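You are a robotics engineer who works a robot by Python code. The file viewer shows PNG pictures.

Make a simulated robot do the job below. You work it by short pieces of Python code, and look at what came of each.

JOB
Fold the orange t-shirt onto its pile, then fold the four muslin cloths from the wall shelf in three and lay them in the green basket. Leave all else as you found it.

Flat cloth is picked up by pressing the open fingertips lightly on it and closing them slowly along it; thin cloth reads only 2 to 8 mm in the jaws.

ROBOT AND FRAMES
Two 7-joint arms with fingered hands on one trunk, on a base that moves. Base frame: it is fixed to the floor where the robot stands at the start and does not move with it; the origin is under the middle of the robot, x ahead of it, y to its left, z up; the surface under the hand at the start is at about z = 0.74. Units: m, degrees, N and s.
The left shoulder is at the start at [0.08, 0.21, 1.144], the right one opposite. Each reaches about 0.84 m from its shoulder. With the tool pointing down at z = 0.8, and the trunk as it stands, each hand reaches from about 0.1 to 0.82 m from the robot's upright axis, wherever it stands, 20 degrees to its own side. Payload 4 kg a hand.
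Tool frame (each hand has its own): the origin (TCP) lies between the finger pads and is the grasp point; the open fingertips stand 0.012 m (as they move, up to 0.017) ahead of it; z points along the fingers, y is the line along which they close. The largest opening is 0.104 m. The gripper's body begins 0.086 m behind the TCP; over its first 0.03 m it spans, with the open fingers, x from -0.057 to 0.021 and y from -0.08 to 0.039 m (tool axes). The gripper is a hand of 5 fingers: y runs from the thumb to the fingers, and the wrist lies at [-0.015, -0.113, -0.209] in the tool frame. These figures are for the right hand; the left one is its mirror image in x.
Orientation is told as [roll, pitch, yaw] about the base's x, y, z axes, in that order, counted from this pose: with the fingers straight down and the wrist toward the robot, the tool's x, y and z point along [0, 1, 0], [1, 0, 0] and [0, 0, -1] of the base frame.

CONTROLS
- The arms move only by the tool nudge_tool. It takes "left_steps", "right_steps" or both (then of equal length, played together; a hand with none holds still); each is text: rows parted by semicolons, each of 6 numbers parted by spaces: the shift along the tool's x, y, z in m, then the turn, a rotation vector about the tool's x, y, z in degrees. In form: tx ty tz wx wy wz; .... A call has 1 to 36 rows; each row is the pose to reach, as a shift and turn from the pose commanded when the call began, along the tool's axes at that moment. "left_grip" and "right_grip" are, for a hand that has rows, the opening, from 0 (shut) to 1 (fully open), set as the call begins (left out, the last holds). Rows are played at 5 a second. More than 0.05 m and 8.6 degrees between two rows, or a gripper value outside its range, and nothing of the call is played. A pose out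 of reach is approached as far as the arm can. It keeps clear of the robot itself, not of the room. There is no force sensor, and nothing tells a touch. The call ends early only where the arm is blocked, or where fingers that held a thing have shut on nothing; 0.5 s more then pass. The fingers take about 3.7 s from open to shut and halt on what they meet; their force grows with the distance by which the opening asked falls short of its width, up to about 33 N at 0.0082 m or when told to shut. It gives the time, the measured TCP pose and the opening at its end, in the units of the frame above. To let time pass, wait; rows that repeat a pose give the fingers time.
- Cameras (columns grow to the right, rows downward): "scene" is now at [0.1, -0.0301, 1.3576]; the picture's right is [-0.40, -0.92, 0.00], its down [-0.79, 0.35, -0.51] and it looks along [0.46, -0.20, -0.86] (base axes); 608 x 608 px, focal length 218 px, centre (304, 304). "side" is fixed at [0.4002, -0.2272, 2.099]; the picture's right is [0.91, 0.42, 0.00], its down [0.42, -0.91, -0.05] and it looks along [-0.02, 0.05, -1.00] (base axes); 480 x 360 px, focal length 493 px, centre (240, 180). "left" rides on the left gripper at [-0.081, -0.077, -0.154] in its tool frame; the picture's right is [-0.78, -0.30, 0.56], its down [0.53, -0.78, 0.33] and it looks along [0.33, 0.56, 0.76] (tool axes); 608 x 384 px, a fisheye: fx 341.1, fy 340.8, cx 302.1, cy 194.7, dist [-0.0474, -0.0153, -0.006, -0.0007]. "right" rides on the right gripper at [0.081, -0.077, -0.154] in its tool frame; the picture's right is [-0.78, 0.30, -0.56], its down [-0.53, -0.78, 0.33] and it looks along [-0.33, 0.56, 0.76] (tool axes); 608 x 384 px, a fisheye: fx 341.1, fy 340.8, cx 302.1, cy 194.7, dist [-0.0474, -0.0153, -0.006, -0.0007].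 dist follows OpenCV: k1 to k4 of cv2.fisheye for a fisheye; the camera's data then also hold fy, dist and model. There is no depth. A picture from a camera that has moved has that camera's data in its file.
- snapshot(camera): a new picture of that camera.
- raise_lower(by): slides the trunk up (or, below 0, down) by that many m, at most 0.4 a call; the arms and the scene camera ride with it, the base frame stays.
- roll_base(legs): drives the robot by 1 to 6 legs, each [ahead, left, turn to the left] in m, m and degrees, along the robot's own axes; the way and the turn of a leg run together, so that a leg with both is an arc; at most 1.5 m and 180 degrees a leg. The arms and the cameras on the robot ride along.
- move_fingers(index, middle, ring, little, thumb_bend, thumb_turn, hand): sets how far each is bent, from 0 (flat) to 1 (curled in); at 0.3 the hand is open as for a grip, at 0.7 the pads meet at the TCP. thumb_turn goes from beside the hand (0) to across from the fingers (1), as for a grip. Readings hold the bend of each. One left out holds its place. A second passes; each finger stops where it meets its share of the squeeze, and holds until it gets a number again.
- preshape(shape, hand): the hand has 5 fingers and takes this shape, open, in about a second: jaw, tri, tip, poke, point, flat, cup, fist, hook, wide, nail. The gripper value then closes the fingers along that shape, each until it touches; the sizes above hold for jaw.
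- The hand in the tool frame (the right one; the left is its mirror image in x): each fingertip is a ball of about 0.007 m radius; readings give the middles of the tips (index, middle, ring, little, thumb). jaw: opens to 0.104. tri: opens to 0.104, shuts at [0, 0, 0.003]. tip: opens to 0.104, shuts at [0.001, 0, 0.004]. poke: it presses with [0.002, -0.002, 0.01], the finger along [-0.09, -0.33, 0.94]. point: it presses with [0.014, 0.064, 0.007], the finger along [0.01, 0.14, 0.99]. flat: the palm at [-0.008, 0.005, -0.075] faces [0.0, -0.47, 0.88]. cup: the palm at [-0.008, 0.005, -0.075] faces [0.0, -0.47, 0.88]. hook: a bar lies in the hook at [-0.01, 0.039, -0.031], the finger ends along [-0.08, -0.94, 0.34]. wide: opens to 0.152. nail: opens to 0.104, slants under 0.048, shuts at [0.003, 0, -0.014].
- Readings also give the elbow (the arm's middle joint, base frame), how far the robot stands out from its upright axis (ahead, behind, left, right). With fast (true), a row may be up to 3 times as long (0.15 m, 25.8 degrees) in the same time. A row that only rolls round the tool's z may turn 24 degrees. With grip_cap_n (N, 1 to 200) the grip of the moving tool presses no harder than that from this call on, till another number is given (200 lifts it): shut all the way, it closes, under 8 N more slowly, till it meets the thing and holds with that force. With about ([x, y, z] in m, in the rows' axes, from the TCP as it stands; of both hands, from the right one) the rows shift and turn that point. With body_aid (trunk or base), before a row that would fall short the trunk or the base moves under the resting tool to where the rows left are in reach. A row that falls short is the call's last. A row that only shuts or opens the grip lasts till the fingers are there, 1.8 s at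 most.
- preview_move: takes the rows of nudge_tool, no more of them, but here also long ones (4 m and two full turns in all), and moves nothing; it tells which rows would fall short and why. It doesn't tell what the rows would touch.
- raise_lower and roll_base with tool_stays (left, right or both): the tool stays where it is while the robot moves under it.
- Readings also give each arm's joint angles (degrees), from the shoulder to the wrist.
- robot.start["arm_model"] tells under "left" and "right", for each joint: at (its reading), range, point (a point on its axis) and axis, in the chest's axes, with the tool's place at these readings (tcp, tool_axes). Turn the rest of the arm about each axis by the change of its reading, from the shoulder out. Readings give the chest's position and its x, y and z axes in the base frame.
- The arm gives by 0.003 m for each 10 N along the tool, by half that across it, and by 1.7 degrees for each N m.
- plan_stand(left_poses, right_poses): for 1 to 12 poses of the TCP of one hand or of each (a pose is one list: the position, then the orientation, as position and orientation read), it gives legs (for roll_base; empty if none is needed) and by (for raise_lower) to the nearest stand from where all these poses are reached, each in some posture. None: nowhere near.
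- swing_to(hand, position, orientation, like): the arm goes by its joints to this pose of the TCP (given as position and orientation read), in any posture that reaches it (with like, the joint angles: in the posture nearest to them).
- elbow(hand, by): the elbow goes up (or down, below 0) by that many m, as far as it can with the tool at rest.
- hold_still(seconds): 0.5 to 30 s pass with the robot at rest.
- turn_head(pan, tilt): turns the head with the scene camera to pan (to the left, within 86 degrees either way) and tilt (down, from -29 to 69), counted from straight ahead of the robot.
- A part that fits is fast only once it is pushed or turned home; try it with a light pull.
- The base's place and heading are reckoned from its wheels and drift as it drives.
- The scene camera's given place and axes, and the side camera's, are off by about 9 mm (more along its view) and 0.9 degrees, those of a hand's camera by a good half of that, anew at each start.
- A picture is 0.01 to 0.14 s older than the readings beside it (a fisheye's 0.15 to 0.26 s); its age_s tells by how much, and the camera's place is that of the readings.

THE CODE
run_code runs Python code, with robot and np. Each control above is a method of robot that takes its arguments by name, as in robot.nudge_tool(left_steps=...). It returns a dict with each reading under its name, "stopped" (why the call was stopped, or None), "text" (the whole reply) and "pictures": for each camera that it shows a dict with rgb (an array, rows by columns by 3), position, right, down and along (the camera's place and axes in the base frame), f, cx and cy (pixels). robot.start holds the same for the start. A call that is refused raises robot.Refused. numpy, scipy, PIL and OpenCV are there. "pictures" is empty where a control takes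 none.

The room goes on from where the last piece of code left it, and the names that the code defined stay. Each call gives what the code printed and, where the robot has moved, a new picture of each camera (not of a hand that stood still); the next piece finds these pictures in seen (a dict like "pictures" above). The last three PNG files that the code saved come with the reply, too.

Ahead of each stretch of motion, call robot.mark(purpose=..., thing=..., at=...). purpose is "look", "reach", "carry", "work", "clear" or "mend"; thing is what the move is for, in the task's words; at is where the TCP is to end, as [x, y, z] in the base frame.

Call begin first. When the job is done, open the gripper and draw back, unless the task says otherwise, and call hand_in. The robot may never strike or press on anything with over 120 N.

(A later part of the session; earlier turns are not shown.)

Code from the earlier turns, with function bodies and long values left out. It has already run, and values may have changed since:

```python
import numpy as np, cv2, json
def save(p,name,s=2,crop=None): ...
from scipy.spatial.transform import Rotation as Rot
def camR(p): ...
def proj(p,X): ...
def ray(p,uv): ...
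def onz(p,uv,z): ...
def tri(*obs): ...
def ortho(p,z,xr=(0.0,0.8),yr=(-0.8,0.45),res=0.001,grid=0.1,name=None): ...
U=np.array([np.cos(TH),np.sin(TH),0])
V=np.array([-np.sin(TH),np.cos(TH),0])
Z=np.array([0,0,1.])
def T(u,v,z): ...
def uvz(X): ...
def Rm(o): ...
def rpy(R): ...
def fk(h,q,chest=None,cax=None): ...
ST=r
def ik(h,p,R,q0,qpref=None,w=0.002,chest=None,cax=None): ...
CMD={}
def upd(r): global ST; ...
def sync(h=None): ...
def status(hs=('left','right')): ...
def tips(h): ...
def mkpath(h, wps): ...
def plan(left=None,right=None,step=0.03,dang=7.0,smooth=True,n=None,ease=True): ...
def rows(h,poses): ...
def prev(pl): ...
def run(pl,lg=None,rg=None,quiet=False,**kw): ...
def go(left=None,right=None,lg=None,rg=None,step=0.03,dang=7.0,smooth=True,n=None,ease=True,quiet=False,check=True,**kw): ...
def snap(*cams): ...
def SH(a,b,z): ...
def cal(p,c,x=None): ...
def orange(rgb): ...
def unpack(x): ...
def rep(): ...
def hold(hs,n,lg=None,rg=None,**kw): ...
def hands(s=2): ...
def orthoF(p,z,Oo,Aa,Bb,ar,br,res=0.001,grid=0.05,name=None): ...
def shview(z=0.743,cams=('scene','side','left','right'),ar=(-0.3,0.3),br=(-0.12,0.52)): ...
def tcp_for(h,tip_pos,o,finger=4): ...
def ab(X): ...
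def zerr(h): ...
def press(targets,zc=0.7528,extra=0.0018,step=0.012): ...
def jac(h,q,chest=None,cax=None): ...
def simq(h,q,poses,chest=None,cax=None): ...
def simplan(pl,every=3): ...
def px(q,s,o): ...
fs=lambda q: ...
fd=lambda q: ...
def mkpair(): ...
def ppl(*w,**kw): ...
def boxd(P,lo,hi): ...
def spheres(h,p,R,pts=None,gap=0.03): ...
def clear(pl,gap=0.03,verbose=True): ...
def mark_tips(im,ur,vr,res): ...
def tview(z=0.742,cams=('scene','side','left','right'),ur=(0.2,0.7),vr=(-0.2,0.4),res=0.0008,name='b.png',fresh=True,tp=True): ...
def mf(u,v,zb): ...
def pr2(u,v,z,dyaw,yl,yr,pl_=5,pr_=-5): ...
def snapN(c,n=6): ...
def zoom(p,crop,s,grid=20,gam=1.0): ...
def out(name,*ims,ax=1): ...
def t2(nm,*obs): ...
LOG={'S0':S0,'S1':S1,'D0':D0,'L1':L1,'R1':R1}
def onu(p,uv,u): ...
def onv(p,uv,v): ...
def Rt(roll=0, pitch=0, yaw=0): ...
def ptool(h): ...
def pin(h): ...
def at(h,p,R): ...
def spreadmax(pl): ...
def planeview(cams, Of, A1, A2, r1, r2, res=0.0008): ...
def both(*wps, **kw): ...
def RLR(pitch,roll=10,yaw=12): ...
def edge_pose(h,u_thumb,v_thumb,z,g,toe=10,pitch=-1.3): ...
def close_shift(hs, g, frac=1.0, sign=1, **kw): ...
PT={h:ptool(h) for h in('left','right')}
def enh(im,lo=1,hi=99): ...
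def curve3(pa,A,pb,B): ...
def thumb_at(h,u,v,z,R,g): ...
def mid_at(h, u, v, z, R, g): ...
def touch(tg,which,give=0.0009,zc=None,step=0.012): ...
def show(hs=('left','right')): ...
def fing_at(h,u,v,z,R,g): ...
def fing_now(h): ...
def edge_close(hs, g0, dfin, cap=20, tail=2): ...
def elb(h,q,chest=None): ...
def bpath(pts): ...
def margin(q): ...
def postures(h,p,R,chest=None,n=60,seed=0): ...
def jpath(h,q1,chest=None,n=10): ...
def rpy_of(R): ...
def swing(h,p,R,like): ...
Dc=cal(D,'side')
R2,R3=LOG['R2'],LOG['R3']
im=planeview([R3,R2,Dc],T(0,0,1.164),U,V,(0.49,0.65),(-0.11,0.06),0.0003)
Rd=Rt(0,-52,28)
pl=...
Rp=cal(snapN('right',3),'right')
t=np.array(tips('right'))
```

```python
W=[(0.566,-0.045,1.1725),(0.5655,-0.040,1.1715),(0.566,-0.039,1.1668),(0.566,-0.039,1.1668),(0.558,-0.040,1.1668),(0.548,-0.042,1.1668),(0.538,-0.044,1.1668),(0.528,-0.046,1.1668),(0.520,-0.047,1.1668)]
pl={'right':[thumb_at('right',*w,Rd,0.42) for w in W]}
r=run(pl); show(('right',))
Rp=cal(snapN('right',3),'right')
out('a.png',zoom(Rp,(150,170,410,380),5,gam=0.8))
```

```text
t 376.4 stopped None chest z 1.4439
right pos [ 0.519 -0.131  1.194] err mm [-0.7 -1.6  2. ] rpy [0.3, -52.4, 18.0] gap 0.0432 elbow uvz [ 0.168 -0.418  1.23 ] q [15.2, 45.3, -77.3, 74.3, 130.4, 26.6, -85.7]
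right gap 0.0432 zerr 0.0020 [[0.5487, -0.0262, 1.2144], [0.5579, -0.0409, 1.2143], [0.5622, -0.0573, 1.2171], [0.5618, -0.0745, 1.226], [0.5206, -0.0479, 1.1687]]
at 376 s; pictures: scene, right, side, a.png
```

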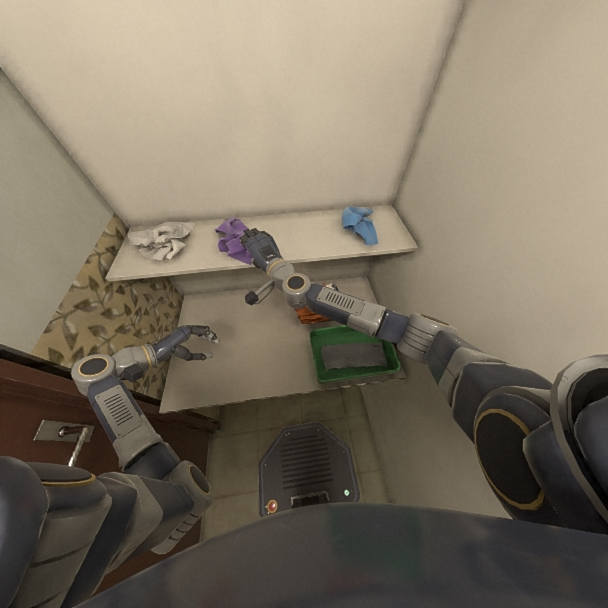

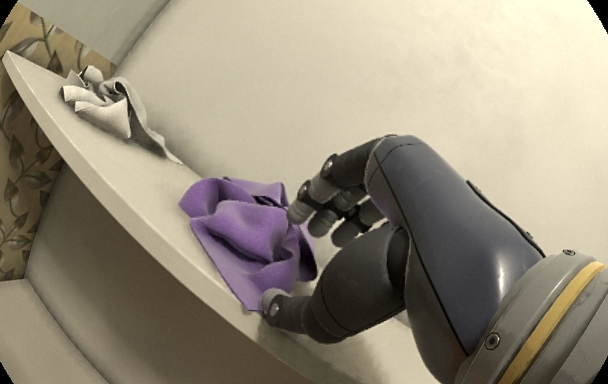

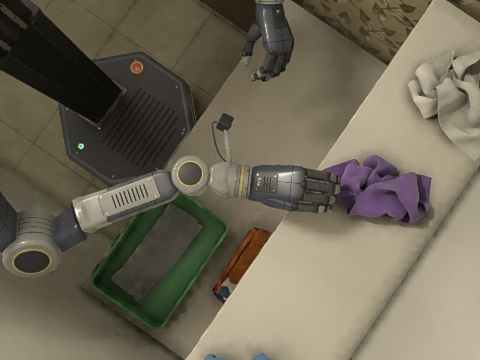

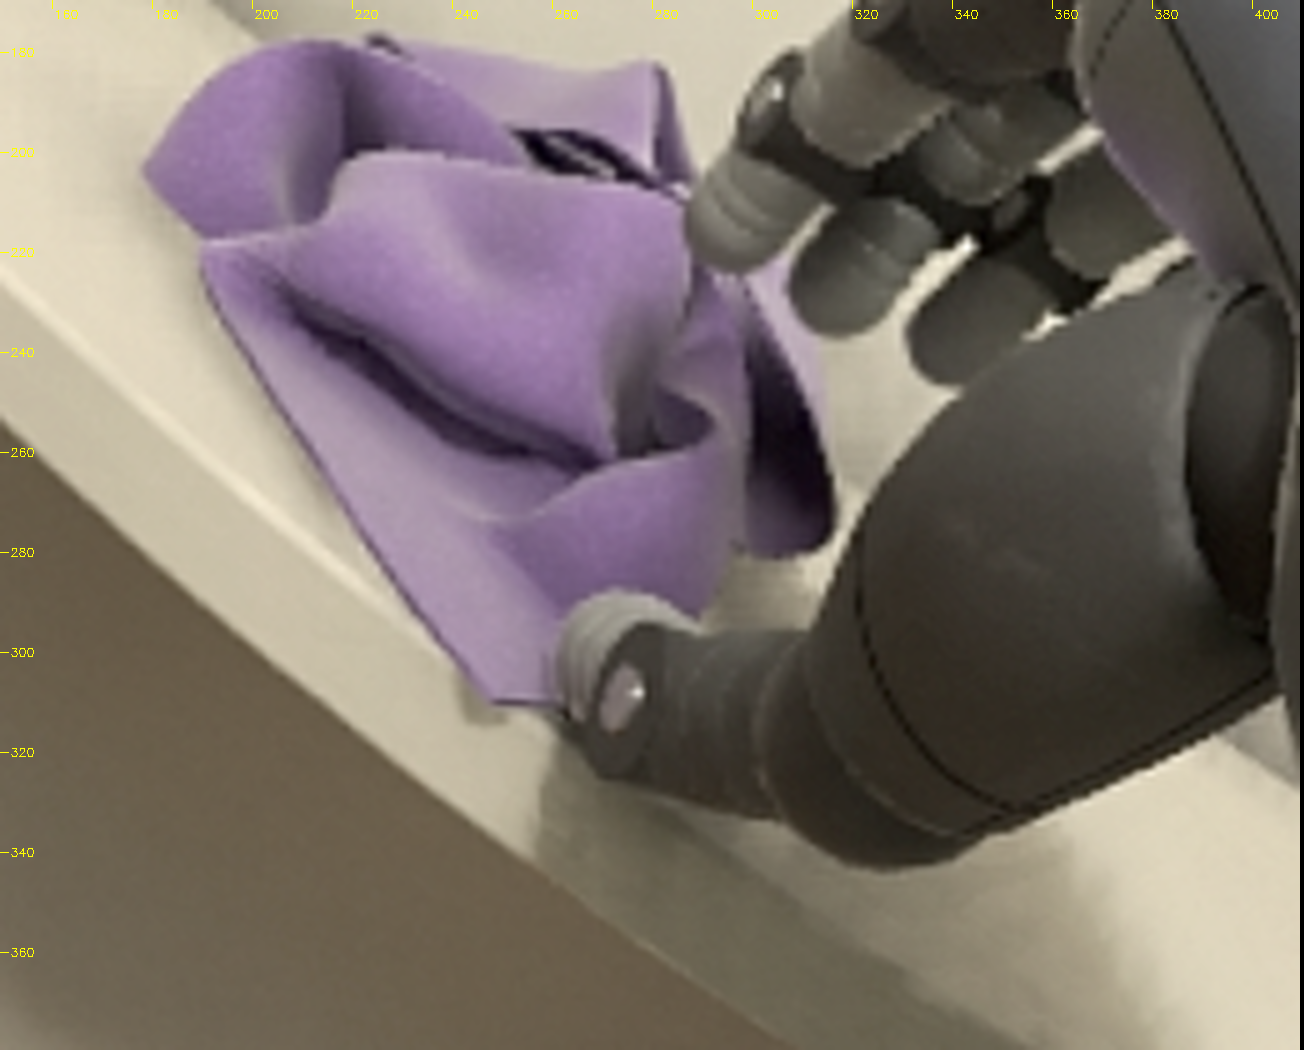

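```python
Dn=cal(snapN('side',4),'side')
t2('left end',(Rp,(190,222)),(Dn,(331,165)))
for z in (1.159,1.162):
    print(z,[uvz(onz(Rp,p,z))[:2] for p in ((248,310),(260,310.5),(220,272),(190,222),(248,274),(262,290),(205,277),(160,237))])
im=planeview([Rp,Dn],T(0,0,1.1605),U,V,(0.48,0.62),(-0.10,0.07),0.0003)
out('a.png',*im)
```

```text
left end [0.53  0.009 1.171] [10.6 10.6]
1.159 [array([ 0.508, -0.041]), array([ 0.518, -0.046]), array([ 0.529, -0.013]), array([0.571, 0.036]), array([ 0.559, -0.023]), array([ 0.549, -0.038]), array([ 0.508, -0.012]), array([0.51 , 0.023])]
1.162 [array([ 0.501, -0.042]), array([ 0.51 , -0.046]), array([ 0.521, -0.015]), array([0.561, 0.032]), array([ 0.55 , -0.024]), array([ 0.54 , -0.038]), array([ 0.501, -0.014]), array([0.503, 0.02 ])]
at 376 s; pictures: a.png
```

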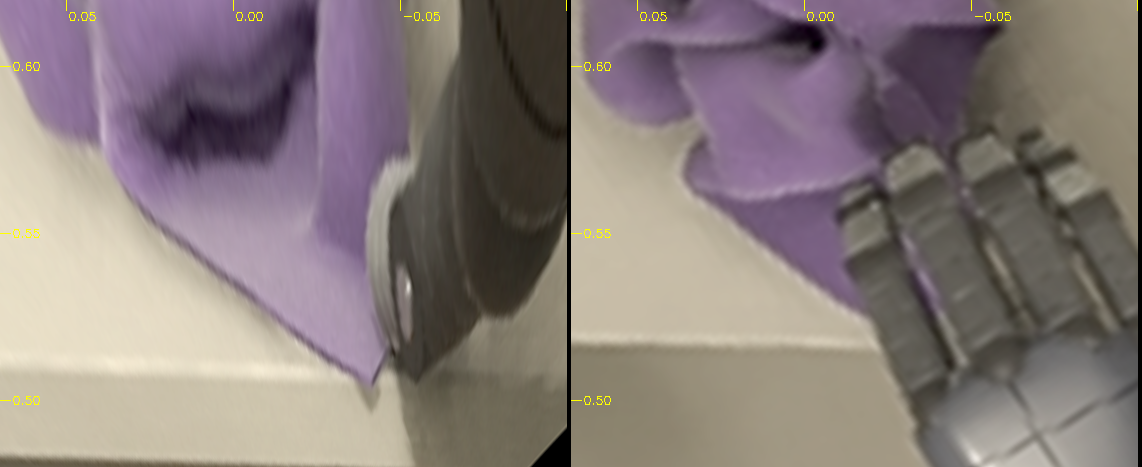

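```python
robot.mark(purpose='reach',thing='purple muslin cloth',at=list(map(float,T(0.50,-0.04,1.166))))
Re=Rt(0,-66,15)
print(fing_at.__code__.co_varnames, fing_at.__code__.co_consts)
x=fing_at('right',0.549,-0.034,1.1668,Re,0.38); print(uvz(x[0]))
pl=plan(right=[thumb_at('right',0.515,-0.047,1.176,Rd,0.40),thumb_at('right',0.492,-0.046,1.170,Rt(0,-58,22),0.38),thumb_at('right',0.490,-0.044,1.135,Re,0.38),
               fing_at('right',0.540,-0.036,1.177,Re,0.38),fing_at('right',0.549,-0.034,1.1665,Re,0.38)],step=0.014)
for p,R in pl['right']:
    print(uvz(p+R@np.array([0,-0.027,0.004])),uvz(p+R@np.array([0,0.027,0.004])))
prev(pl); clear(pl)
```

```text
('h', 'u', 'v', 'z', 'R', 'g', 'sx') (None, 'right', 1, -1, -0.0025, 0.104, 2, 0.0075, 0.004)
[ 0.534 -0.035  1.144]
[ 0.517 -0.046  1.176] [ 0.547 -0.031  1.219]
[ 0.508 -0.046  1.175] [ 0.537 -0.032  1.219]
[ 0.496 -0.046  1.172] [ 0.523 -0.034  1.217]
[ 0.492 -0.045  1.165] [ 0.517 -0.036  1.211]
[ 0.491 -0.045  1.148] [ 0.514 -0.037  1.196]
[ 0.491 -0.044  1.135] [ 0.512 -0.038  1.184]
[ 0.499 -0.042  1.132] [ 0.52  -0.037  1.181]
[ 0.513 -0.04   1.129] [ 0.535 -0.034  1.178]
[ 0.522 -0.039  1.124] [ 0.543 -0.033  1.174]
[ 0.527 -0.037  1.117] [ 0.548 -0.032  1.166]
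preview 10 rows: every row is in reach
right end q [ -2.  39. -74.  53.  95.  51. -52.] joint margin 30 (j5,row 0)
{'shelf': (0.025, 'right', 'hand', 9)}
at 376 s; pictures: scene, side
```

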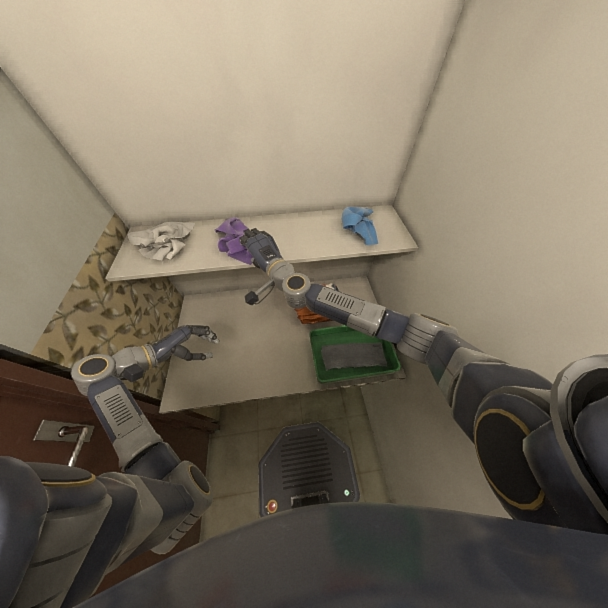

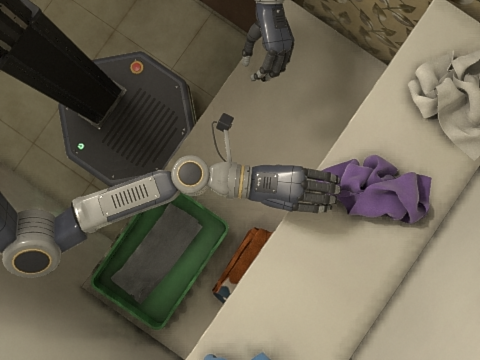

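```python
rows=pl['right']+[pl['right'][-1]]+[fing_at('right',u,-0.034-(0.549-u)*0.15,1.1665,Re,0.38) for u in (0.543,0.535,0.527,0.521,0.5185)]
r=run({'right':rows},rg=0.38); show(('right',))
Rp=cal(snapN('right',3),'right')
out('a.png',zoom(Rp,(150,150,410,360),5,gam=0.8))
```

```text
Traceback (most recent call last):
  File "code172", line 2, in <module>
    r=run({'right':rows},rg=0.38); show(('right',))
  File "code6", line 54, in run
    a={h+'_steps':rows(h,ps[b[i]:b[i+1]]) for h,ps in pl.items()}
                  ~~~~^^^^^^^^^^^^^^^^^^^
TypeError: 'list' object is not callable
at 376 s; pictures: none, as the robot has not moved
```

```python
PLX=list(rows)
import dis,types,builtins
def rows(h,ps):
    p0,R0=CMD[h]
    return '; '.join(' '.join('%.5f'%v for v in np.r_[R0.T@(p-p0),np.degrees(Rot.from_matrix(R0.T@R).as_rotvec())]) for p,R in ps)
used={}
def gl(c,n):
    for i in dis.get_instructions(c):
        if i.opname=='LOAD_GLOBAL': used.setdefault(i.argval,set()).add(n)
    for k in c.co_consts:
        if isinstance(k,types.CodeType): gl(k,n)
for n,f in list(globals().items()):
    if isinstance(f,types.FunctionType) and f.__code__.co_filename.startswith('code'): gl(f.__code__,n)
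print({k:(type(globals().get(k)).__name__,sorted(v)[:3]) for k,v in used.items() if not hasattr(builtins,k) and not isinstance(globals().get(k),(types.FunctionType,types.ModuleType,type))})
dis.dis(run)
```

```text
('_steps')
                BINARY_OP                0 (+)
                LOAD_GLOBAL             23 (rows + NULL)
                LOAD_FAST_LOAD_FAST    154 (h, ps)
                LOAD_FAST_LOAD_FAST    120 (b, i)
                BINARY_SUBSCR
                LOAD_FAST_LOAD_FAST    120 (b, i)
                LOAD_CONST               3 (1)
                BINARY_OP                0 (+)
                BINARY_SUBSCR
                BINARY_SLICE
                CALL                     2
                MAP_ADD                  2
                JUMP_BACKWARD           32 (to L3)
        L4:     END_FOR
                POP_TOP
        L5:     STORE_FAST              11 (a)
                STORE_FAST               9 (h)
                STORE_FAST              10 (ps)

  55            LOAD_FAST                8 (i)
                LOAD_CONST               2 (0)
                COMPARE_OP              88 (bool(==))
                POP_JUMP_IF_FALSE       14 (to L7)

  56            LOAD_FAST                1 (lg)
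                POP_JUMP_IF_NONE         4 (to L6)
                LOAD_FAST_LOAD_FAST     27 (lg, a)
                LOAD_CONST               5 ('left_grip')
                STORE_SUBSCR

  57    L6:     LOAD_FAST                2 (rg)
                POP_JUMP_IF_NONE         4 (to L7)
                LOAD_FAST_LOAD_FAST     43 (rg, a)
                LOAD_CONST               6 ('right_grip')
                STORE_SUBSCR

  58    L7:     LOAD_GLOBAL             25 (upd + NULL)
                LOAD_GLOBAL             26 (robot)
                LOAD_ATTR               28 (nudge_tool)
                PUSH_NULL
                LOAD_CONST              15 (())
                BUILD_MAP                0
                LOAD_FAST               11 (a)
                DICT_MERGE               1
                LOAD_FAST                4 (kw)
                DICT_MERGE               1
                CALL_FUNCTION_EX         1
                CALL                     1
                STORE_DEREF             13 (r)
                LOAD_GLOBAL             30 (PIC)
                LOAD_ATTR               33 (update + NULL|self)
                LOAD_DEREF              13 (r)
                LOAD_CONST               7 ('pictures')
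                BINARY_SUBSCR
                CALL                     1
                POP_TOP

  59            LOAD_FAST                0 (pl)
                LOAD_ATTR               21 (items + NULL|self)
                CALL                     0
                GET_ITER
        L8:     FOR_ITER                25 (to L9)
                UNPACK_SEQUENCE          2
                STORE_FAST_STORE_FAST  154 (h, ps)
                LOAD_FAST_LOAD_FAST    167 (ps, b)
                LOAD_FAST                8 (i)
                LOAD_CONST               3 (1)
                BINARY_OP                0 (+)
                BINARY_SUBSCR
                LOAD_CONST               3 (1)
                BINARY_OP               10 (-)
                BINARY_SUBSCR
                LOAD_GLOBAL             34 (CMD)
                LOAD_FAST                9 (h)
                STORE_SUBSCR
                JUMP_BACKWARD           27 (to L8)
        L9:     END_FOR
                POP_TOP

  60            LOAD_DEREF              13 (r)
                LOAD_CONST               8 ('stopped')
                BINARY_SUBSCR
                COPY                     1
                TO_BOOL
                POP_JUMP_IF_TRUE        21 (to L10)
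                POP_TOP
                LOAD_GLOBAL             37 (any + NULL)
                LOAD_FAST               13 (r)
                BUILD_TUPLE              1
                LOAD_CONST               9 (<code object <genexpr> at 0x7f95def0d9b0, file "code6", line 60>)
                MAKE_FUNCTION
                SET_FUNCTION_ATTRIBUTE   8 (closure)
                LOAD_FAST                0 (pl)
                GET_ITER
                CALL                     0
                CALL                     1
       L10:     STORE_FAST              12 (bad)

  61            LOAD_FAST               12 (bad)
                TO_BOOL
                POP_JUMP_IF_TRUE         2 (to L11)
                JUMP_BACKWARD          227 (to L1)

  62   L11:     LOAD_GLOBAL             39 (print + NULL)
                LOAD_CONST              10 ('!!! STOP/short')
                LOAD_DEREF              13 (r)
                LOAD_CONST              11 ('text')
                BINARY_SUBSCR
                LOAD_CONST               0 (None)
                LOAD_CONST              12 (600)
                BINARY_SLICE
                CALL                     2
                POP_TOP
                LOAD_GLOBAL             41 (status + NULL)
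                LOAD_GLOBAL             43 (list + NULL)
                LOAD_FAST                0 (pl)
                CALL                     1
                CALL                     1
                POP_TOP

  63            LOAD_FAST                0 (pl)
                GET_ITER
       L12:     FOR_ITER                14 (to L13)
                STORE_FAST               9 (h)
                LOAD_GLOBAL             45 (sync + NULL)
                LOAD_FAST                9 (h)
                CALL                     1
                POP_TOP
                JUMP_BACKWARD           16 (to L12)
       L13:     END_FOR
                POP_TOP

  64            POP_TOP
                RETURN_CONST            13 (False)

  53   L14:     END_FOR
                POP_TOP

  65            LOAD_FAST                3 (quiet)
                TO_BOOL
                POP_JUMP_IF_TRUE        20 (to L15)
                LOAD_GLOBAL             41 (status + NULL)
                LOAD_GLOBAL             43 (list + NULL)
                LOAD_FAST                0 (pl)
                CALL                     1
                CALL                     1
                POP_TOP

  66   L15:     RETURN_CONST            14 (True)

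  --   L16:     SWAP                     2
                POP_TOP

  54            SWAP                     3
                STORE_FAST              10 (ps)
                STORE_FAST               9 (h)
                RERAISE                  0
ExceptionTable:
  L2 to L5 -> L16 [4]

Disassembly of <code object <genexpr> at 0x7f95def0d9b0, file "code6", line 60>:
  --           COPY_FREE_VARS           1

  60           RETURN_GENERATOR
               POP_TOP
       L1:     RESUME                   0
               LOAD_FAST                0 (.0)
               GET_ITER
       L2:     FOR_ITER                77 (to L3)
               STORE_FAST               1 (h)
               LOAD_GLOBAL              0 (np)
               LOAD_ATTR                2 (linalg)
               LOAD_ATTR                5 (norm + NULL|self)
               LOAD_GLOBAL              0 (np)
               LOAD_ATTR                7 (array + NULL|self)
               LOAD_DEREF               2 (r)
               LOAD_FAST                1 (h)
               LOAD_CONST               0 ('_position')
               BINARY_OP                0 (+)
               BINARY_SUBSCR
               CALL                     1
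               LOAD_GLOBAL              8 (CMD)
               LOAD_FAST                1 (h)
               BINARY_SUBSCR
               LOAD_CONST               1 (0)
               BINARY_SUBSCR
               BINARY_OP               10 (-)
               CALL                     1
               LOAD_CONST               2 (0.012)
               COMPARE_OP             132 (>)
               YIELD_VALUE              0
               RESUME                   5
               POP_TOP
               JUMP_BACKWARD           79 (to L2)
       L3:     END_FOR
               POP_TOP
               RETURN_CONST             3 (None)

  --   L4:     CALL_INTRINSIC_1         3 (INTRINSIC_STOPITERATION_ERROR)
               RERAISE                  1
ExceptionTable:
  L1 to L4 -> L4 [0] lasti
at 376 s; pictures: none, as the robot has not moved
```

```python
print({k:type(globals().get(k)).__name__ for k,v in used.items() if not hasattr(builtins,k) and not isinstance(globals().get(k),(types.FunctionType,types.ModuleType,type))})
print(rows('right',PLX[:2]))
prev({'right':PLX})
r=run({'right':PLX},rg=0.38); show(('right',))
Rp=cal(snapN('right',3),'right')
out('a.png',zoom(Rp,(150,150,410,360),5,gam=0.8))
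```

```text
{'U': 'ndarray', 'V': 'ndarray', 'Z': 'ndarray', 'RREF': 'ndarray', 'AM': 'dict', 'ST': 'dict', 'CMD': 'dict', 'robot': 'Robot', 'PIC': 'dict', 'O': 'ndarray', 'A': 'ndarray', 'B': 'ndarray', 'CAL': 'dict', 'ENV': 'dict', 'O0': 'ndarray', 'o': 'tuple', 'PT': 'dict', 'ZC': 'dict', 'vL': 'float64', 'RLb': 'ndarray', 'vR': 'float64', 'RRb': 'ndarray', 'RNG': 'ndarray', 'used': 'dict'}
0.00196 0.00381 -0.00834 0.00000 -0.00000 0.00000; 0.00605 -0.00216 -0.01507 -2.05370 -1.68460 1.17957
preview 16 rows: every row is in reach
t 380.0 stopped None chest z 1.4433
right pos [ 0.49  -0.126  1.145] err mm [ 0.2 -1.5  1.3] rpy [0.2, -66.3, 4.9] gap 0.0403 elbow uvz [ 0.135 -0.374  1.194] q [3.6, 34.6, -76.6, 61.3, 93.4, 52.8, -57.1]
right gap 0.0403 zerr 0.0013 [[0.5165, -0.0316, 1.1676], [0.5214, -0.0497, 1.1676], [0.521, -0.0647, 1.1687], [0.5155, -0.0817, 1.1766], [0.4963, -0.0433, 1.1178]]
at 380 s; pictures: scene, right, side, a.png
```

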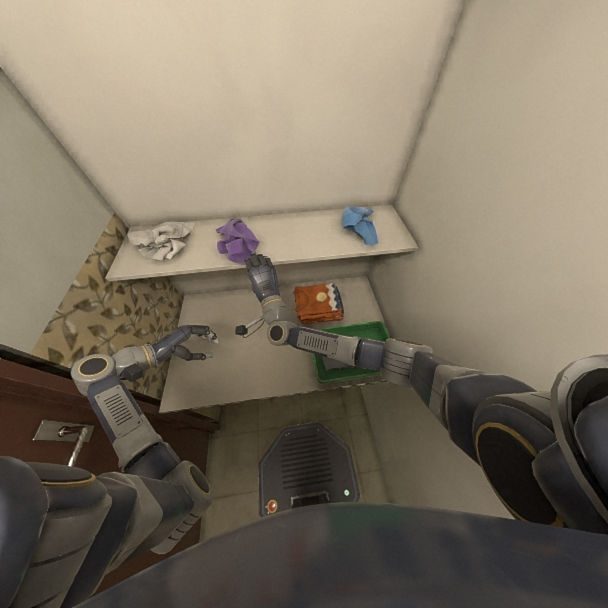

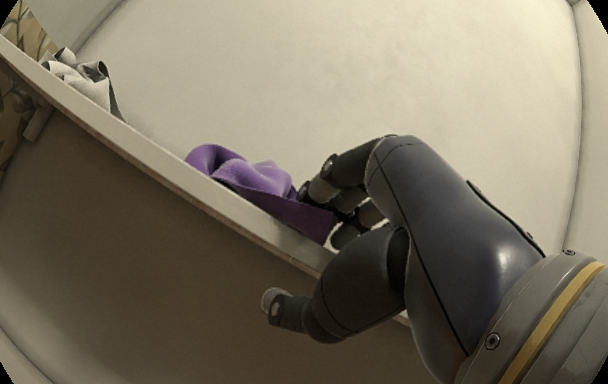

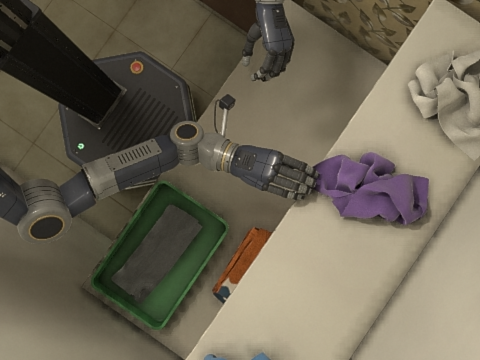

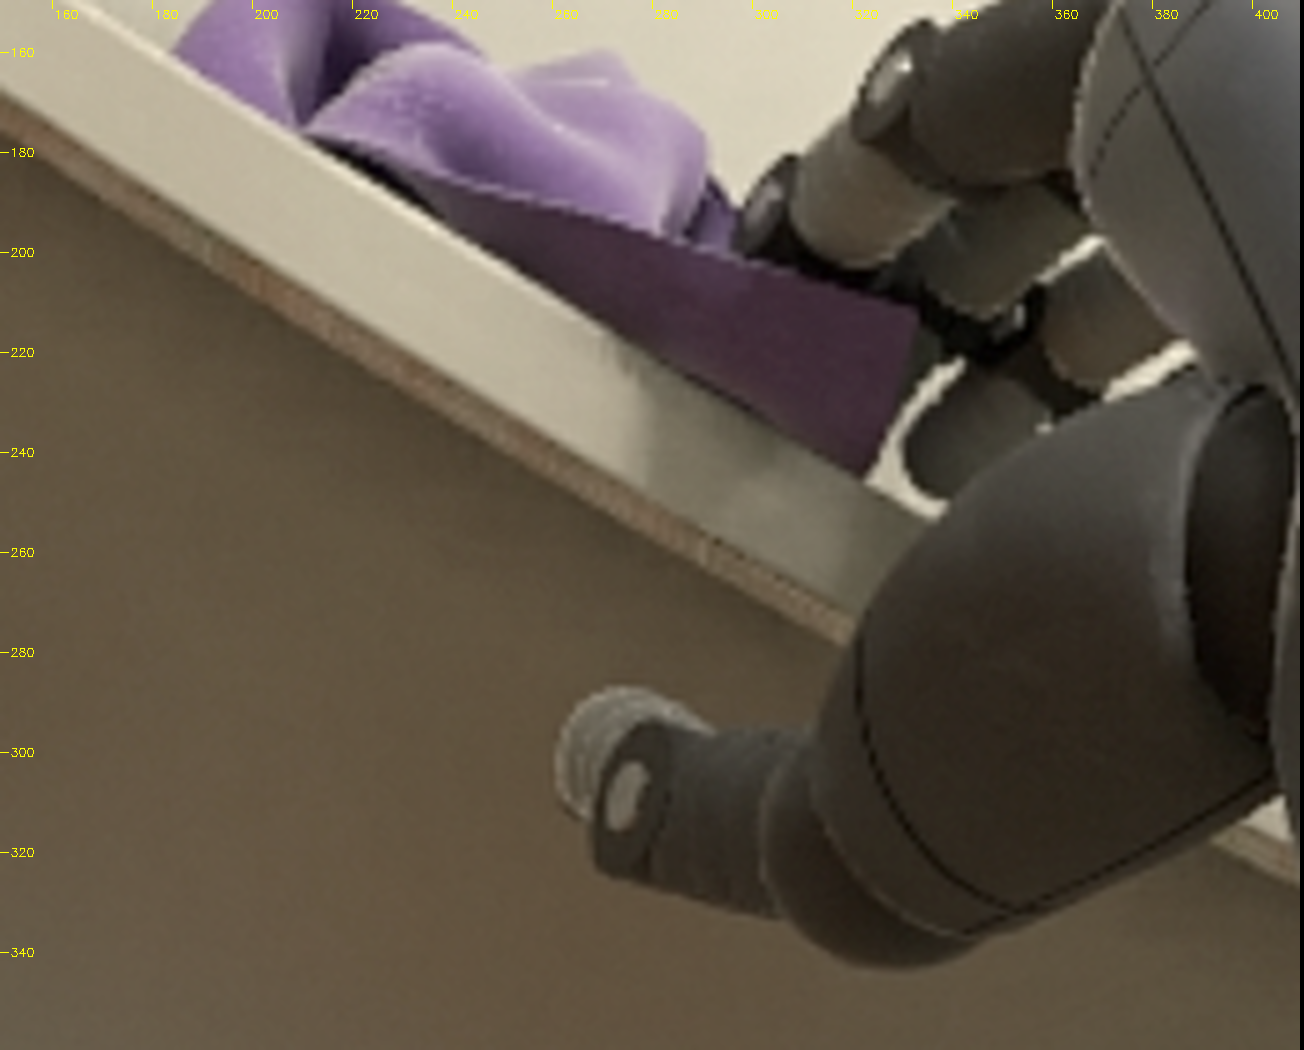

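```python
print(used['o'])
print([uvz(onz(Rp,(333,213),z)) for z in (1.166,1.17,1.174)])
r=edge_close(('right',),0.38,{'right':-0.0105*U+0.006*Z},cap=18,tail=3)
show(('right',))
Rp=cal(snapN('right',3),'right')
out('a.png',zoom(Rp,(170,150,410,340),5,gam=0.8))
```

```text
{'mf'}
[array([ 0.456, -0.041,  1.166]), array([ 0.475, -0.045,  1.17 ]), array([ 0.495, -0.049,  1.174])]
right gap 0.0 zerr 0.0006 [[0.5041, -0.0328, 1.1688], [0.5091, -0.0495, 1.1683], [0.5083, -0.0655, 1.1674], [0.5017, -0.0841, 1.1734], [0.5018, -0.0415, 1.1598]]
at 383 s; pictures: scene, right, side, a.png
```

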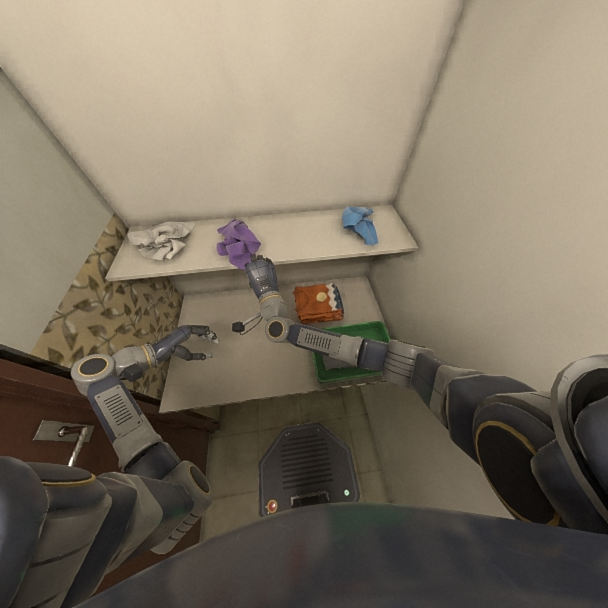

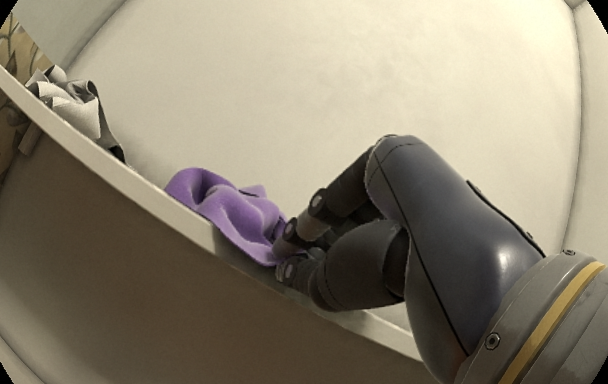

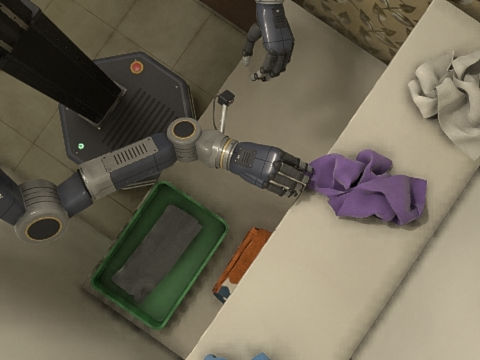

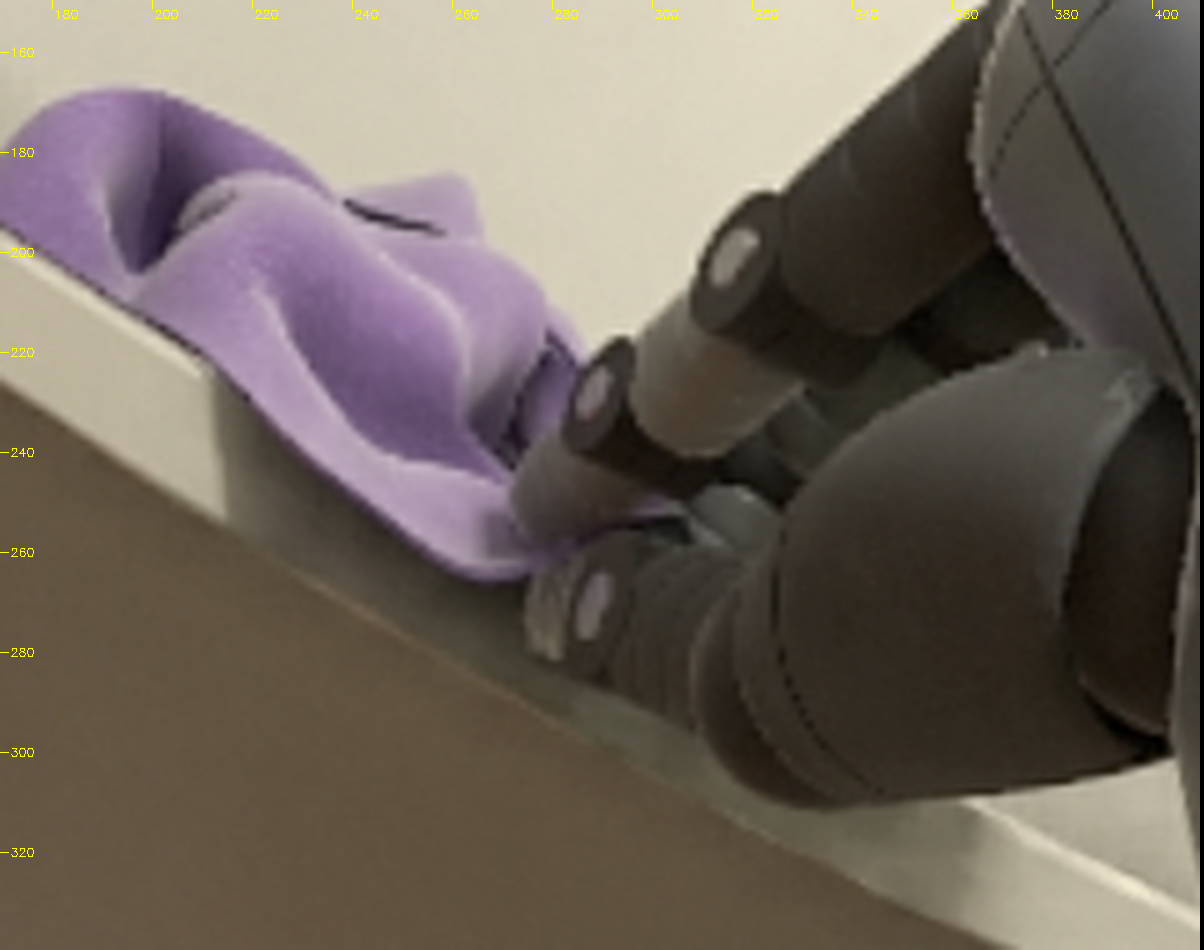

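```python
def setPT(h):
    t=np.array(tips(h)); pp=(t[4]+(t[0]+t[1])/2)/2
    p,R=CMD[h]; PT[h]=R.T@(pp-p)
setPT('right')
robot.mark(purpose='carry',thing='purple muslin cloth',at=list(map(float,T(0.33,-0.11,1.37))))
pl=plan(right=[at('right',T(0.485,-0.045,1.21),Rt(0,-64,20)),at('right',T(0.44,-0.07,1.31),Rt(0,-58,50)),at('right',T(0.385,-0.095,1.365),Rt(0,-54,80)),at('right',T(0.33,-0.11,1.375),Rt(0,-54,100))],step=0.016,dang=4.5)
prev(pl); c=clear(pl)
qs=simq('right',ST['right_joint angles'],pl['right'])
for k in list(range(0,len(qs),4))+[-1]: print(k,np.round(qs[k]),elb('right',qs[k]))
```

```text
preview 25 rows: every row is in reach
right end q [ 42.  77. -83.  86. 165. -58. -84.] joint margin -1 (j5,row 24)
{'Rwall': (-0.027, 'right', 'elbow', 18)}
0 [  7.  34. -75.  69.  97.  48. -65.] [ 0.13  -0.381  1.191]
4 [ 16.  32. -76.  83. 105.  37. -78.] [ 0.114 -0.405  1.187]
8 [ 33.  42. -84.  97. 134.  20. -95.] [ 0.129 -0.468  1.221]
12 [ 42.  63. -90. 100. 153.   3. -90.] [ 0.157 -0.536  1.309]
16 [ 45.  74. -87.  96. 159. -22. -84.] [ 0.161 -0.559  1.358]
20 [ 44.  77. -84.  90. 163. -44. -83.] [ 0.166 -0.56   1.373]
24 [ 42.  77. -83.  86. 165. -58. -84.] [ 0.172 -0.555  1.376]
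-1 [ 42.  77. -83.  86. 165. -58. -84.] [ 0.172 -0.555  1.376]
at 383 s; pictures: scene, side
```

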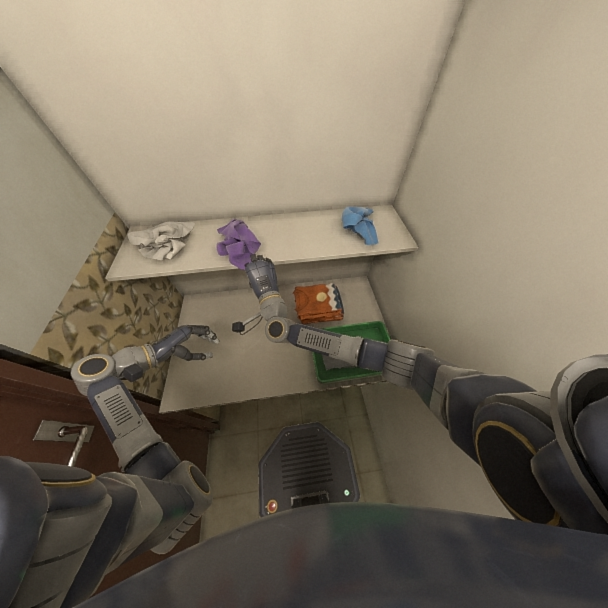

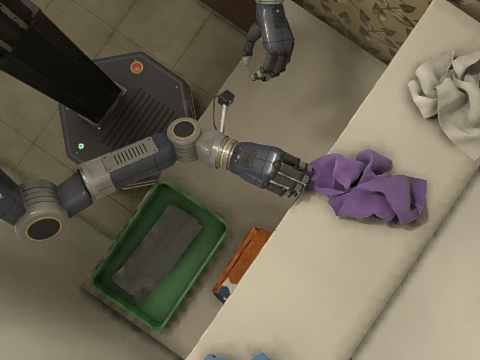

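```python
def evalpl(h,ps,q0=None,chest=None):
    qs=simq(h,ST[h+'_joint angles'] if q0 is None else q0,ps,chest=chest)
    es=np.array([elb(h,q,chest) for q in qs])
    return qs,es,min(margin(q) for q in qs)
best=[]
for p1 in (-64,-75):
 for p2 in (-60,-75,-88):
  for p3 in (-54,-68,-82):
   for p4 in (-54,-66):
    for r2 in (-15,0,15):
      W=[at('right',T(0.485,-0.045,1.21),Rt(r2/3,p1,20)),at('right',T(0.44,-0.07,1.31),Rt(r2,p2,50)),at('right',T(0.385,-0.09,1.365),Rt(r2,p3,80)),at('right',T(0.33,-0.10,1.375),Rt(0,p4,100))]
      pp=plan(right=W,step=0.03,dang=8)
      qs,es,m=evalpl('right',pp['right'])
      best.append((round(es[:,1].min(),3),round(m),p1,p2,p3,p4,r2,np.round(qs[-1])))
best.sort(key=lambda x:-x[0])
for x in best[:25]: print(x)
```

```text
(np.float64(-0.484), 22, -64, -60, -68, -66, 15, array([ 34.,  51., -59.,  84., 141., -67., -74.]))
(np.float64(-0.484), 14, -64, -60, -82, -66, 15, array([ 34.,  50., -58.,  84., 140., -68., -74.]))
(np.float64(-0.499), 22, -64, -60, -54, -66, 15, array([ 35.,  52., -60.,  84., 142., -67., -75.]))
(np.float64(-0.503), 14, -64, -60, -82, -54, 15, array([ 35.,  60., -61.,  86., 136., -66., -66.]))
(np.float64(-0.505), 21, -64, -60, -68, -54, 15, array([ 35.,  60., -62.,  86., 136., -66., -66.]))
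(np.float64(-0.508), 26, -64, -60, -54, -54, 15, array([ 36.,  61., -63.,  86., 138., -65., -67.]))
(np.float64(-0.516), 10, -64, -60, -82, -66, 0, array([ 39.,  58., -71.,  84., 154., -63., -82.]))
(np.float64(-0.518), 9, -75, -60, -82, -66, -15, array([ 39.,  59., -72.,  84., 155., -62., -83.]))
(np.float64(-0.519), 16, -75, -60, -68, -66, 0, array([ 37.,  55., -65.,  84., 148., -65., -78.]))
(np.float64(-0.52), 15, -75, -88, -68, -54, 15, array([  34.,  109., -120.,   86.,   40.,   64.,   59.]))
(np.float64(-0.521), 15, -75, -88, -82, -54, 15, array([  35.,  109., -120.,   86.,   39.,   64.,   60.]))
(np.float64(-0.522), 16, -64, -88, -68, -54, 15, array([  35.,  108., -119.,   86.,   38.,   63.,   60.]))
(np.float64(-0.522), 20, -75, -60, -82, -54, 0, array([ 36.,  62., -64.,  86., 139., -65., -68.]))
(np.float64(-0.522), 19, -75, -60, -82, -66, 0, array([ 35.,  52., -61.,  84., 143., -66., -75.]))
(np.float64(-0.523), 20, -75, -60, -68, -54, 0, array([ 38.,  65., -68.,  86., 144., -63., -71.]))
(np.float64(-0.523), 15, -75, -75, -82, -54, 15, array([  34.,  109., -121.,   86.,   40.,   64.,   59.]))
(np.float64(-0.524), 15, -64, -75, -82, -54, 15, array([  35.,  109., -119.,   86.,   39.,   64.,   60.]))
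(np.float64(-0.524), 16, -64, -88, -82, -54, 15, array([  35.,  108., -119.,   86.,   38.,   63.,   60.]))
(np.float64(-0.525), 5, -64, -60, -82, -66, -15, array([ 40.,  62., -75.,  84., 159., -61., -85.]))
(np.float64(-0.525), 14, -75, -88, -54, -54, 15, array([  34.,  110., -121.,   86.,   40.,   64.,   59.]))
(np.float64(-0.526), 5, -64, -60, -68, -66, 0, array([ 40.,  62., -75.,  84., 159., -61., -85.]))
(np.float64(-0.526), 15, -64, -88, -54, -54, 15, array([  35.,  109., -120.,   86.,   39.,   64.,   60.]))
(np.float64(-0.526), 19, -75, -88, -54, -66, 15, array([  35.,  100., -119.,   84.,   42.,   69.,   53.]))
(np.float64(-0.527), 14, -75, -75, -68, -54, 15, array([  34.,  110., -121.,   86.,   40.,   64.,   59.]))
(np.float64(-0.527), 24, -75, -75, -68, -66, 15, array([  35.,  100., -120.,   84.,   43.,   69.,   53.]))
at 383 s; pictures: none, as the robot has not moved
```

```python
W=[at('right',T(0.485,-0.04,1.21),Rt(4,-63,20)),at('right',T(0.44,-0.04,1.31),Rt(14,-60,45)),at('right',T(0.385,-0.04,1.365),Rt(12,-62,70)),at('right',T(0.33,-0.04,1.375),Rt(5,-62,85))]
pl=plan(right=W,step=0.016,dang=4.5)
qs,es,m=evalpl('right',pl['right']); print(es[:,1].min(),m,np.round(qs[-1]),es[-1])
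prev(pl); c=clear(pl)
if es[:,1].min()>-0.47 and c>0.0:
    r=run(pl)
    hands()
```

```text
-0.5063690189739667 20.97705713047648 [ 36.  58. -74.  94. 143. -40. -73.] [ 0.164 -0.506  1.282]
preview 23 rows: every row is in reach
right end q [ 36.  58. -74.  94. 143. -40. -73.] joint margin 21 (j5,row 22)
{'Rwall': (0.028, 'right', 'elbow', 22)}
at 383 s; pictures: scene, side
```

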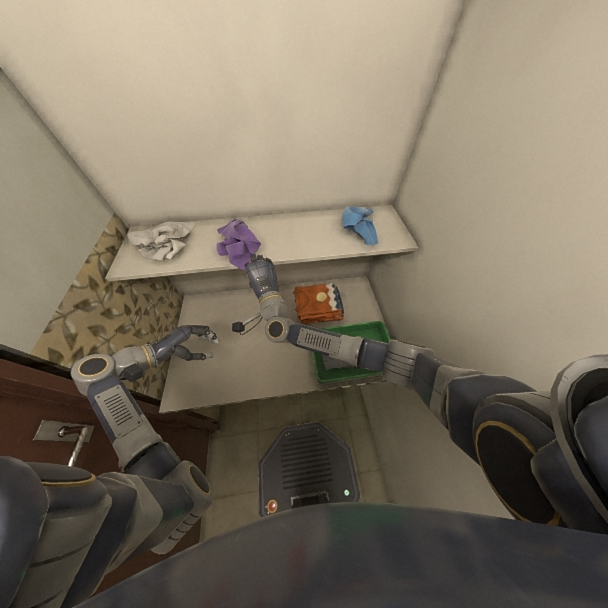

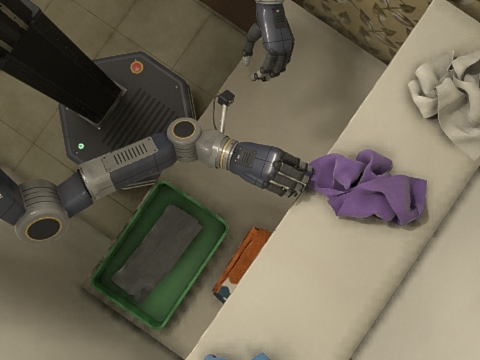

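```python
W=[at('right',T(0.485,-0.04,1.21),Rt(4,-63,18)),at('right',T(0.44,-0.04,1.31),Rt(12,-58,32)),at('right',T(0.385,-0.04,1.365),Rt(14,-56,45)),at('right',T(0.33,-0.04,1.375),Rt(14,-56,55))]
pl=plan(right=W,step=0.016,dang=4.5)
qs,es,m=evalpl('right',pl['right']); print(es[:,1].min(),m,np.round(qs[-1]),es[-1])
prev(pl); c=clear(pl)
if es[:,1].min()>-0.485 and c>0.0:
    r=run(pl)
    hands()
```

```text
-0.5539102595480423 -10.832511245886423 [ 43.  75. -92. 114. 175.   5. -92.] [ 0.17  -0.554  1.368]
preview 22 rows: every row is in reach
right end q [ 43.  75. -92. 114. 175.   5. -92.] joint margin -11 (j5,row 21)
{'Rwall': (-0.02, 'right', 'elbow', 21)}
at 383 s; pictures: scene, side
```

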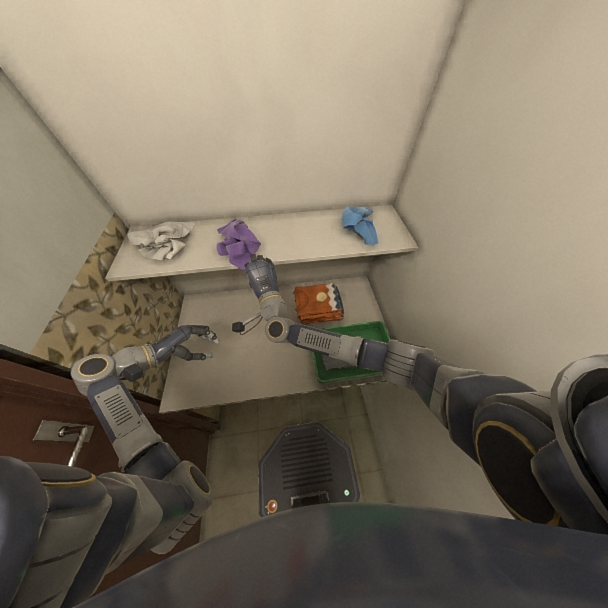

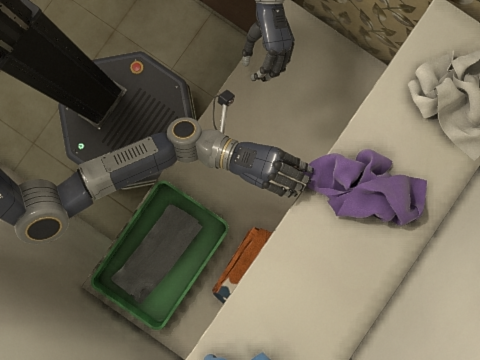

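```python
best=[]
for y1,p1 in ((35,-66),(45,-66),(45,-72),(55,-66)):
 for z2,y2,p2 in ((1.25,70,-66),(1.25,70,-74),(1.27,80,-70),(1.24,80,-64)):
  for r3 in (0,12):
   for p4 in (-54,-62):
      W=[at('right',T(0.48,-0.04,1.20),Rt(0,p1,y1)),at('right',T(0.44,-0.045,z2),Rt(r3/2,p2,y2)),at('right',T(0.385,-0.05,1.335),Rt(r3,(p2+p4)/2,90)),at('right',T(0.33,-0.05,1.375),Rt(r3/2,p4,100))]
      pp=plan(right=W,step=0.02,dang=6)
      qs,es,m=evalpl('right',pp['right'])
      best.append((round(es[:,1].min(),3),round(m),y1,p1,z2,y2,p2,r3,p4,np.round(qs[-1])))
best.sort(key=lambda x:-x[0])
for x in best[:30]: print(x)
```

```text
(np.float64(-0.475), 15, 55, -66, 1.25, 70, -74, 12, -54, array([  23.,  109., -123.,   79.,   43.,   66.,   63.]))
(np.float64(-0.475), 15, 55, -66, 1.27, 80, -70, 12, -54, array([  23.,  109., -124.,   79.,   43.,   66.,   63.]))
(np.float64(-0.475), 14, 55, -66, 1.24, 80, -64, 12, -54, array([  23.,  110., -124.,   79.,   44.,   66.,   63.]))
(np.float64(-0.475), 21, 55, -66, 1.24, 80, -64, 12, -62, array([  24.,  103., -123.,   78.,   45.,   69.,   58.]))
(np.float64(-0.476), 21, 55, -66, 1.27, 80, -70, 12, -62, array([  24.,  103., -122.,   78.,   45.,   69.,   59.]))
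(np.float64(-0.477), 15, 45, -72, 1.25, 70, -74, 12, -54, array([  23.,  109., -123.,   79.,   42.,   66.,   64.]))
(np.float64(-0.477), 15, 45, -72, 1.27, 80, -70, 12, -54, array([  23.,  109., -123.,   79.,   42.,   66.,   63.]))
(np.float64(-0.477), 22, 45, -72, 1.27, 80, -70, 12, -62, array([  24.,  102., -122.,   78.,   44.,   69.,   59.]))
(np.float64(-0.477), 22, 55, -66, 1.25, 70, -74, 12, -62, array([  24.,  102., -122.,   78.,   44.,   69.,   59.]))
(np.float64(-0.478), 22, 45, -72, 1.25, 70, -74, 12, -62, array([  24.,  102., -121.,   78.,   44.,   68.,   59.]))
(np.float64(-0.478), 15, 45, -72, 1.24, 80, -64, 12, -54, array([  23.,  109., -124.,   79.,   43.,   66.,   63.]))
(np.float64(-0.478), 21, 45, -72, 1.24, 80, -64, 12, -62, array([  24.,  103., -122.,   78.,   45.,   69.,   59.]))
(np.float64(-0.482), 15, 45, -66, 1.25, 70, -74, 12, -54, array([  23.,  109., -123.,   79.,   42.,   66.,   64.]))
(np.float64(-0.482), 22, 45, -66, 1.25, 70, -74, 12, -62, array([  24.,  102., -122.,   78.,   44.,   69.,   59.]))
(np.float64(-0.482), 15, 55, -66, 1.25, 70, -66, 12, -54, array([  23.,  109., -124.,   79.,   43.,   66.,   63.]))
(np.float64(-0.482), 21, 55, -66, 1.25, 70, -66, 12, -62, array([  24.,  103., -122.,   78.,   45.,   69.,   59.]))
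(np.float64(-0.483), 15, 45, -66, 1.27, 80, -70, 12, -54, array([  23.,  109., -124.,   79.,   43.,   66.,   63.]))
(np.float64(-0.483), 21, 45, -66, 1.27, 80, -70, 12, -62, array([  24.,  103., -122.,   78.,   45.,   69.,   59.]))
(np.float64(-0.484), 14, 45, -66, 1.24, 80, -64, 12, -54, array([  23.,  110., -125.,   79.,   44.,   66.,   63.]))
(np.float64(-0.484), 21, 45, -66, 1.24, 80, -64, 12, -62, array([  24.,  103., -123.,   78.,   45.,   69.,   58.]))
(np.float64(-0.486), 15, 35, -66, 1.25, 70, -74, 12, -54, array([  23.,  109., -123.,   79.,   42.,   66.,   64.]))
(np.float64(-0.486), 22, 35, -66, 1.25, 70, -74, 12, -62, array([  24.,  102., -121.,   78.,   44.,   69.,   59.]))
(np.float64(-0.486), 15, 45, -72, 1.25, 70, -66, 12, -54, array([  23.,  109., -124.,   79.,   43.,   66.,   63.]))
(np.float64(-0.486), 21, 45, -72, 1.25, 70, -66, 12, -62, array([  24.,  103., -122.,   78.,   45.,   69.,   59.]))
(np.float64(-0.487), 14, 45, -66, 1.24, 80, -64, 0, -54, array([  26.,  110., -122.,   85.,   46.,   60.,   56.]))
(np.float64(-0.487), 14, 45, -72, 1.24, 80, -64, 0, -54, array([  26.,  110., -122.,   85.,   45.,   59.,   57.]))
(np.float64(-0.487), 14, 55, -66, 1.24, 80, -64, 0, -54, array([  26.,  110., -122.,   85.,   46.,   60.,   57.]))
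(np.float64(-0.488), 15, 45, -66, 1.25, 70, -66, 12, -54, array([  23.,  109., -124.,   79.,   43.,   66.,   63.]))
(np.float64(-0.488), 21, 45, -66, 1.25, 70, -66, 12, -62, array([  24.,  103., -122.,   78.,   45.,   69.,   59.]))
(np.float64(-0.49), 15, 35, -66, 1.27, 80, -70, 12, -54, array([  23.,  109., -124.,   79.,   43.,   66.,   63.]))
at 383 s; pictures: none, as the robot has not moved
```

```python
W=[at('right',T(0.48,-0.04,1.20),Rt(0,-70,48)),at('right',T(0.44,-0.045,1.27),Rt(6,-70,80)),at('right',T(0.385,-0.05,1.335),Rt(12,-65,90)),at('right',T(0.33,-0.05,1.375),Rt(6,-60,100))]
pl=plan(right=W,step=0.016,dang=6)
qs,es,m=evalpl('right',pl['right']); print(len(qs),es[:,1].min(),m,np.round(qs[-1]),es[-1])
prev(pl); c=clear(pl)
k=int(np.argmin([abs(p[2]-1.275) for p,R in pl['right']]))+1
print(k,np.round(qs[k-1]),es[k-1])
r=run({'right':pl['right'][:k]})
qs,es,m=evalpl('right',pl['right'][k:]); print(es[:,1].min(),m,np.round(qs[-1]),es[-1])
if r and es[:,1].min()>-0.495:
    r=run({'right':pl['right'][k:]})
hands()
```

```text
25 -0.4771302037137564 19.93616417297038 [  24.  104. -122.   78.   44.   68.   60.] [ 0.227 -0.475  1.527]
preview 25 rows: every row is in reach
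right end q [  24.  104. -122.   78.   44.   68.   60.] joint margin 20 (j2,row 24)
{}
14 [  19.   80. -121.   57.   49.   67.   46.] [ 0.246 -0.456  1.403]
t 385.9 stopped None chest z 1.4422
right pos [ 0.417 -0.122  1.278] err mm [-1.1 -2.1  0.6] rpy [6.1, -69.5, 71.2] gap 0.0 elbow uvz [ 0.245 -0.461  1.407] q [19.7, 81.2, -122.2, 59.1, 49.5, 66.3, 44.7]
-0.4741859946696788 19.319408963472014 [  24.  105. -123.   78.   45.   68.   60.] [ 0.228 -0.474  1.529]
t 388.7 stopped None chest z 1.4426
right pos [ 0.312 -0.109  1.379] err mm [-0.9 -1.9  0.1] rpy [5.7, -60.1, 90.6] gap 0.0 elbow uvz [ 0.225 -0.477  1.53 ] q [24.1, 104.8, -122.6, 78.7, 44.5, 68.1, 59.3]
at 389 s; pictures: scene, right, side, a.png
```

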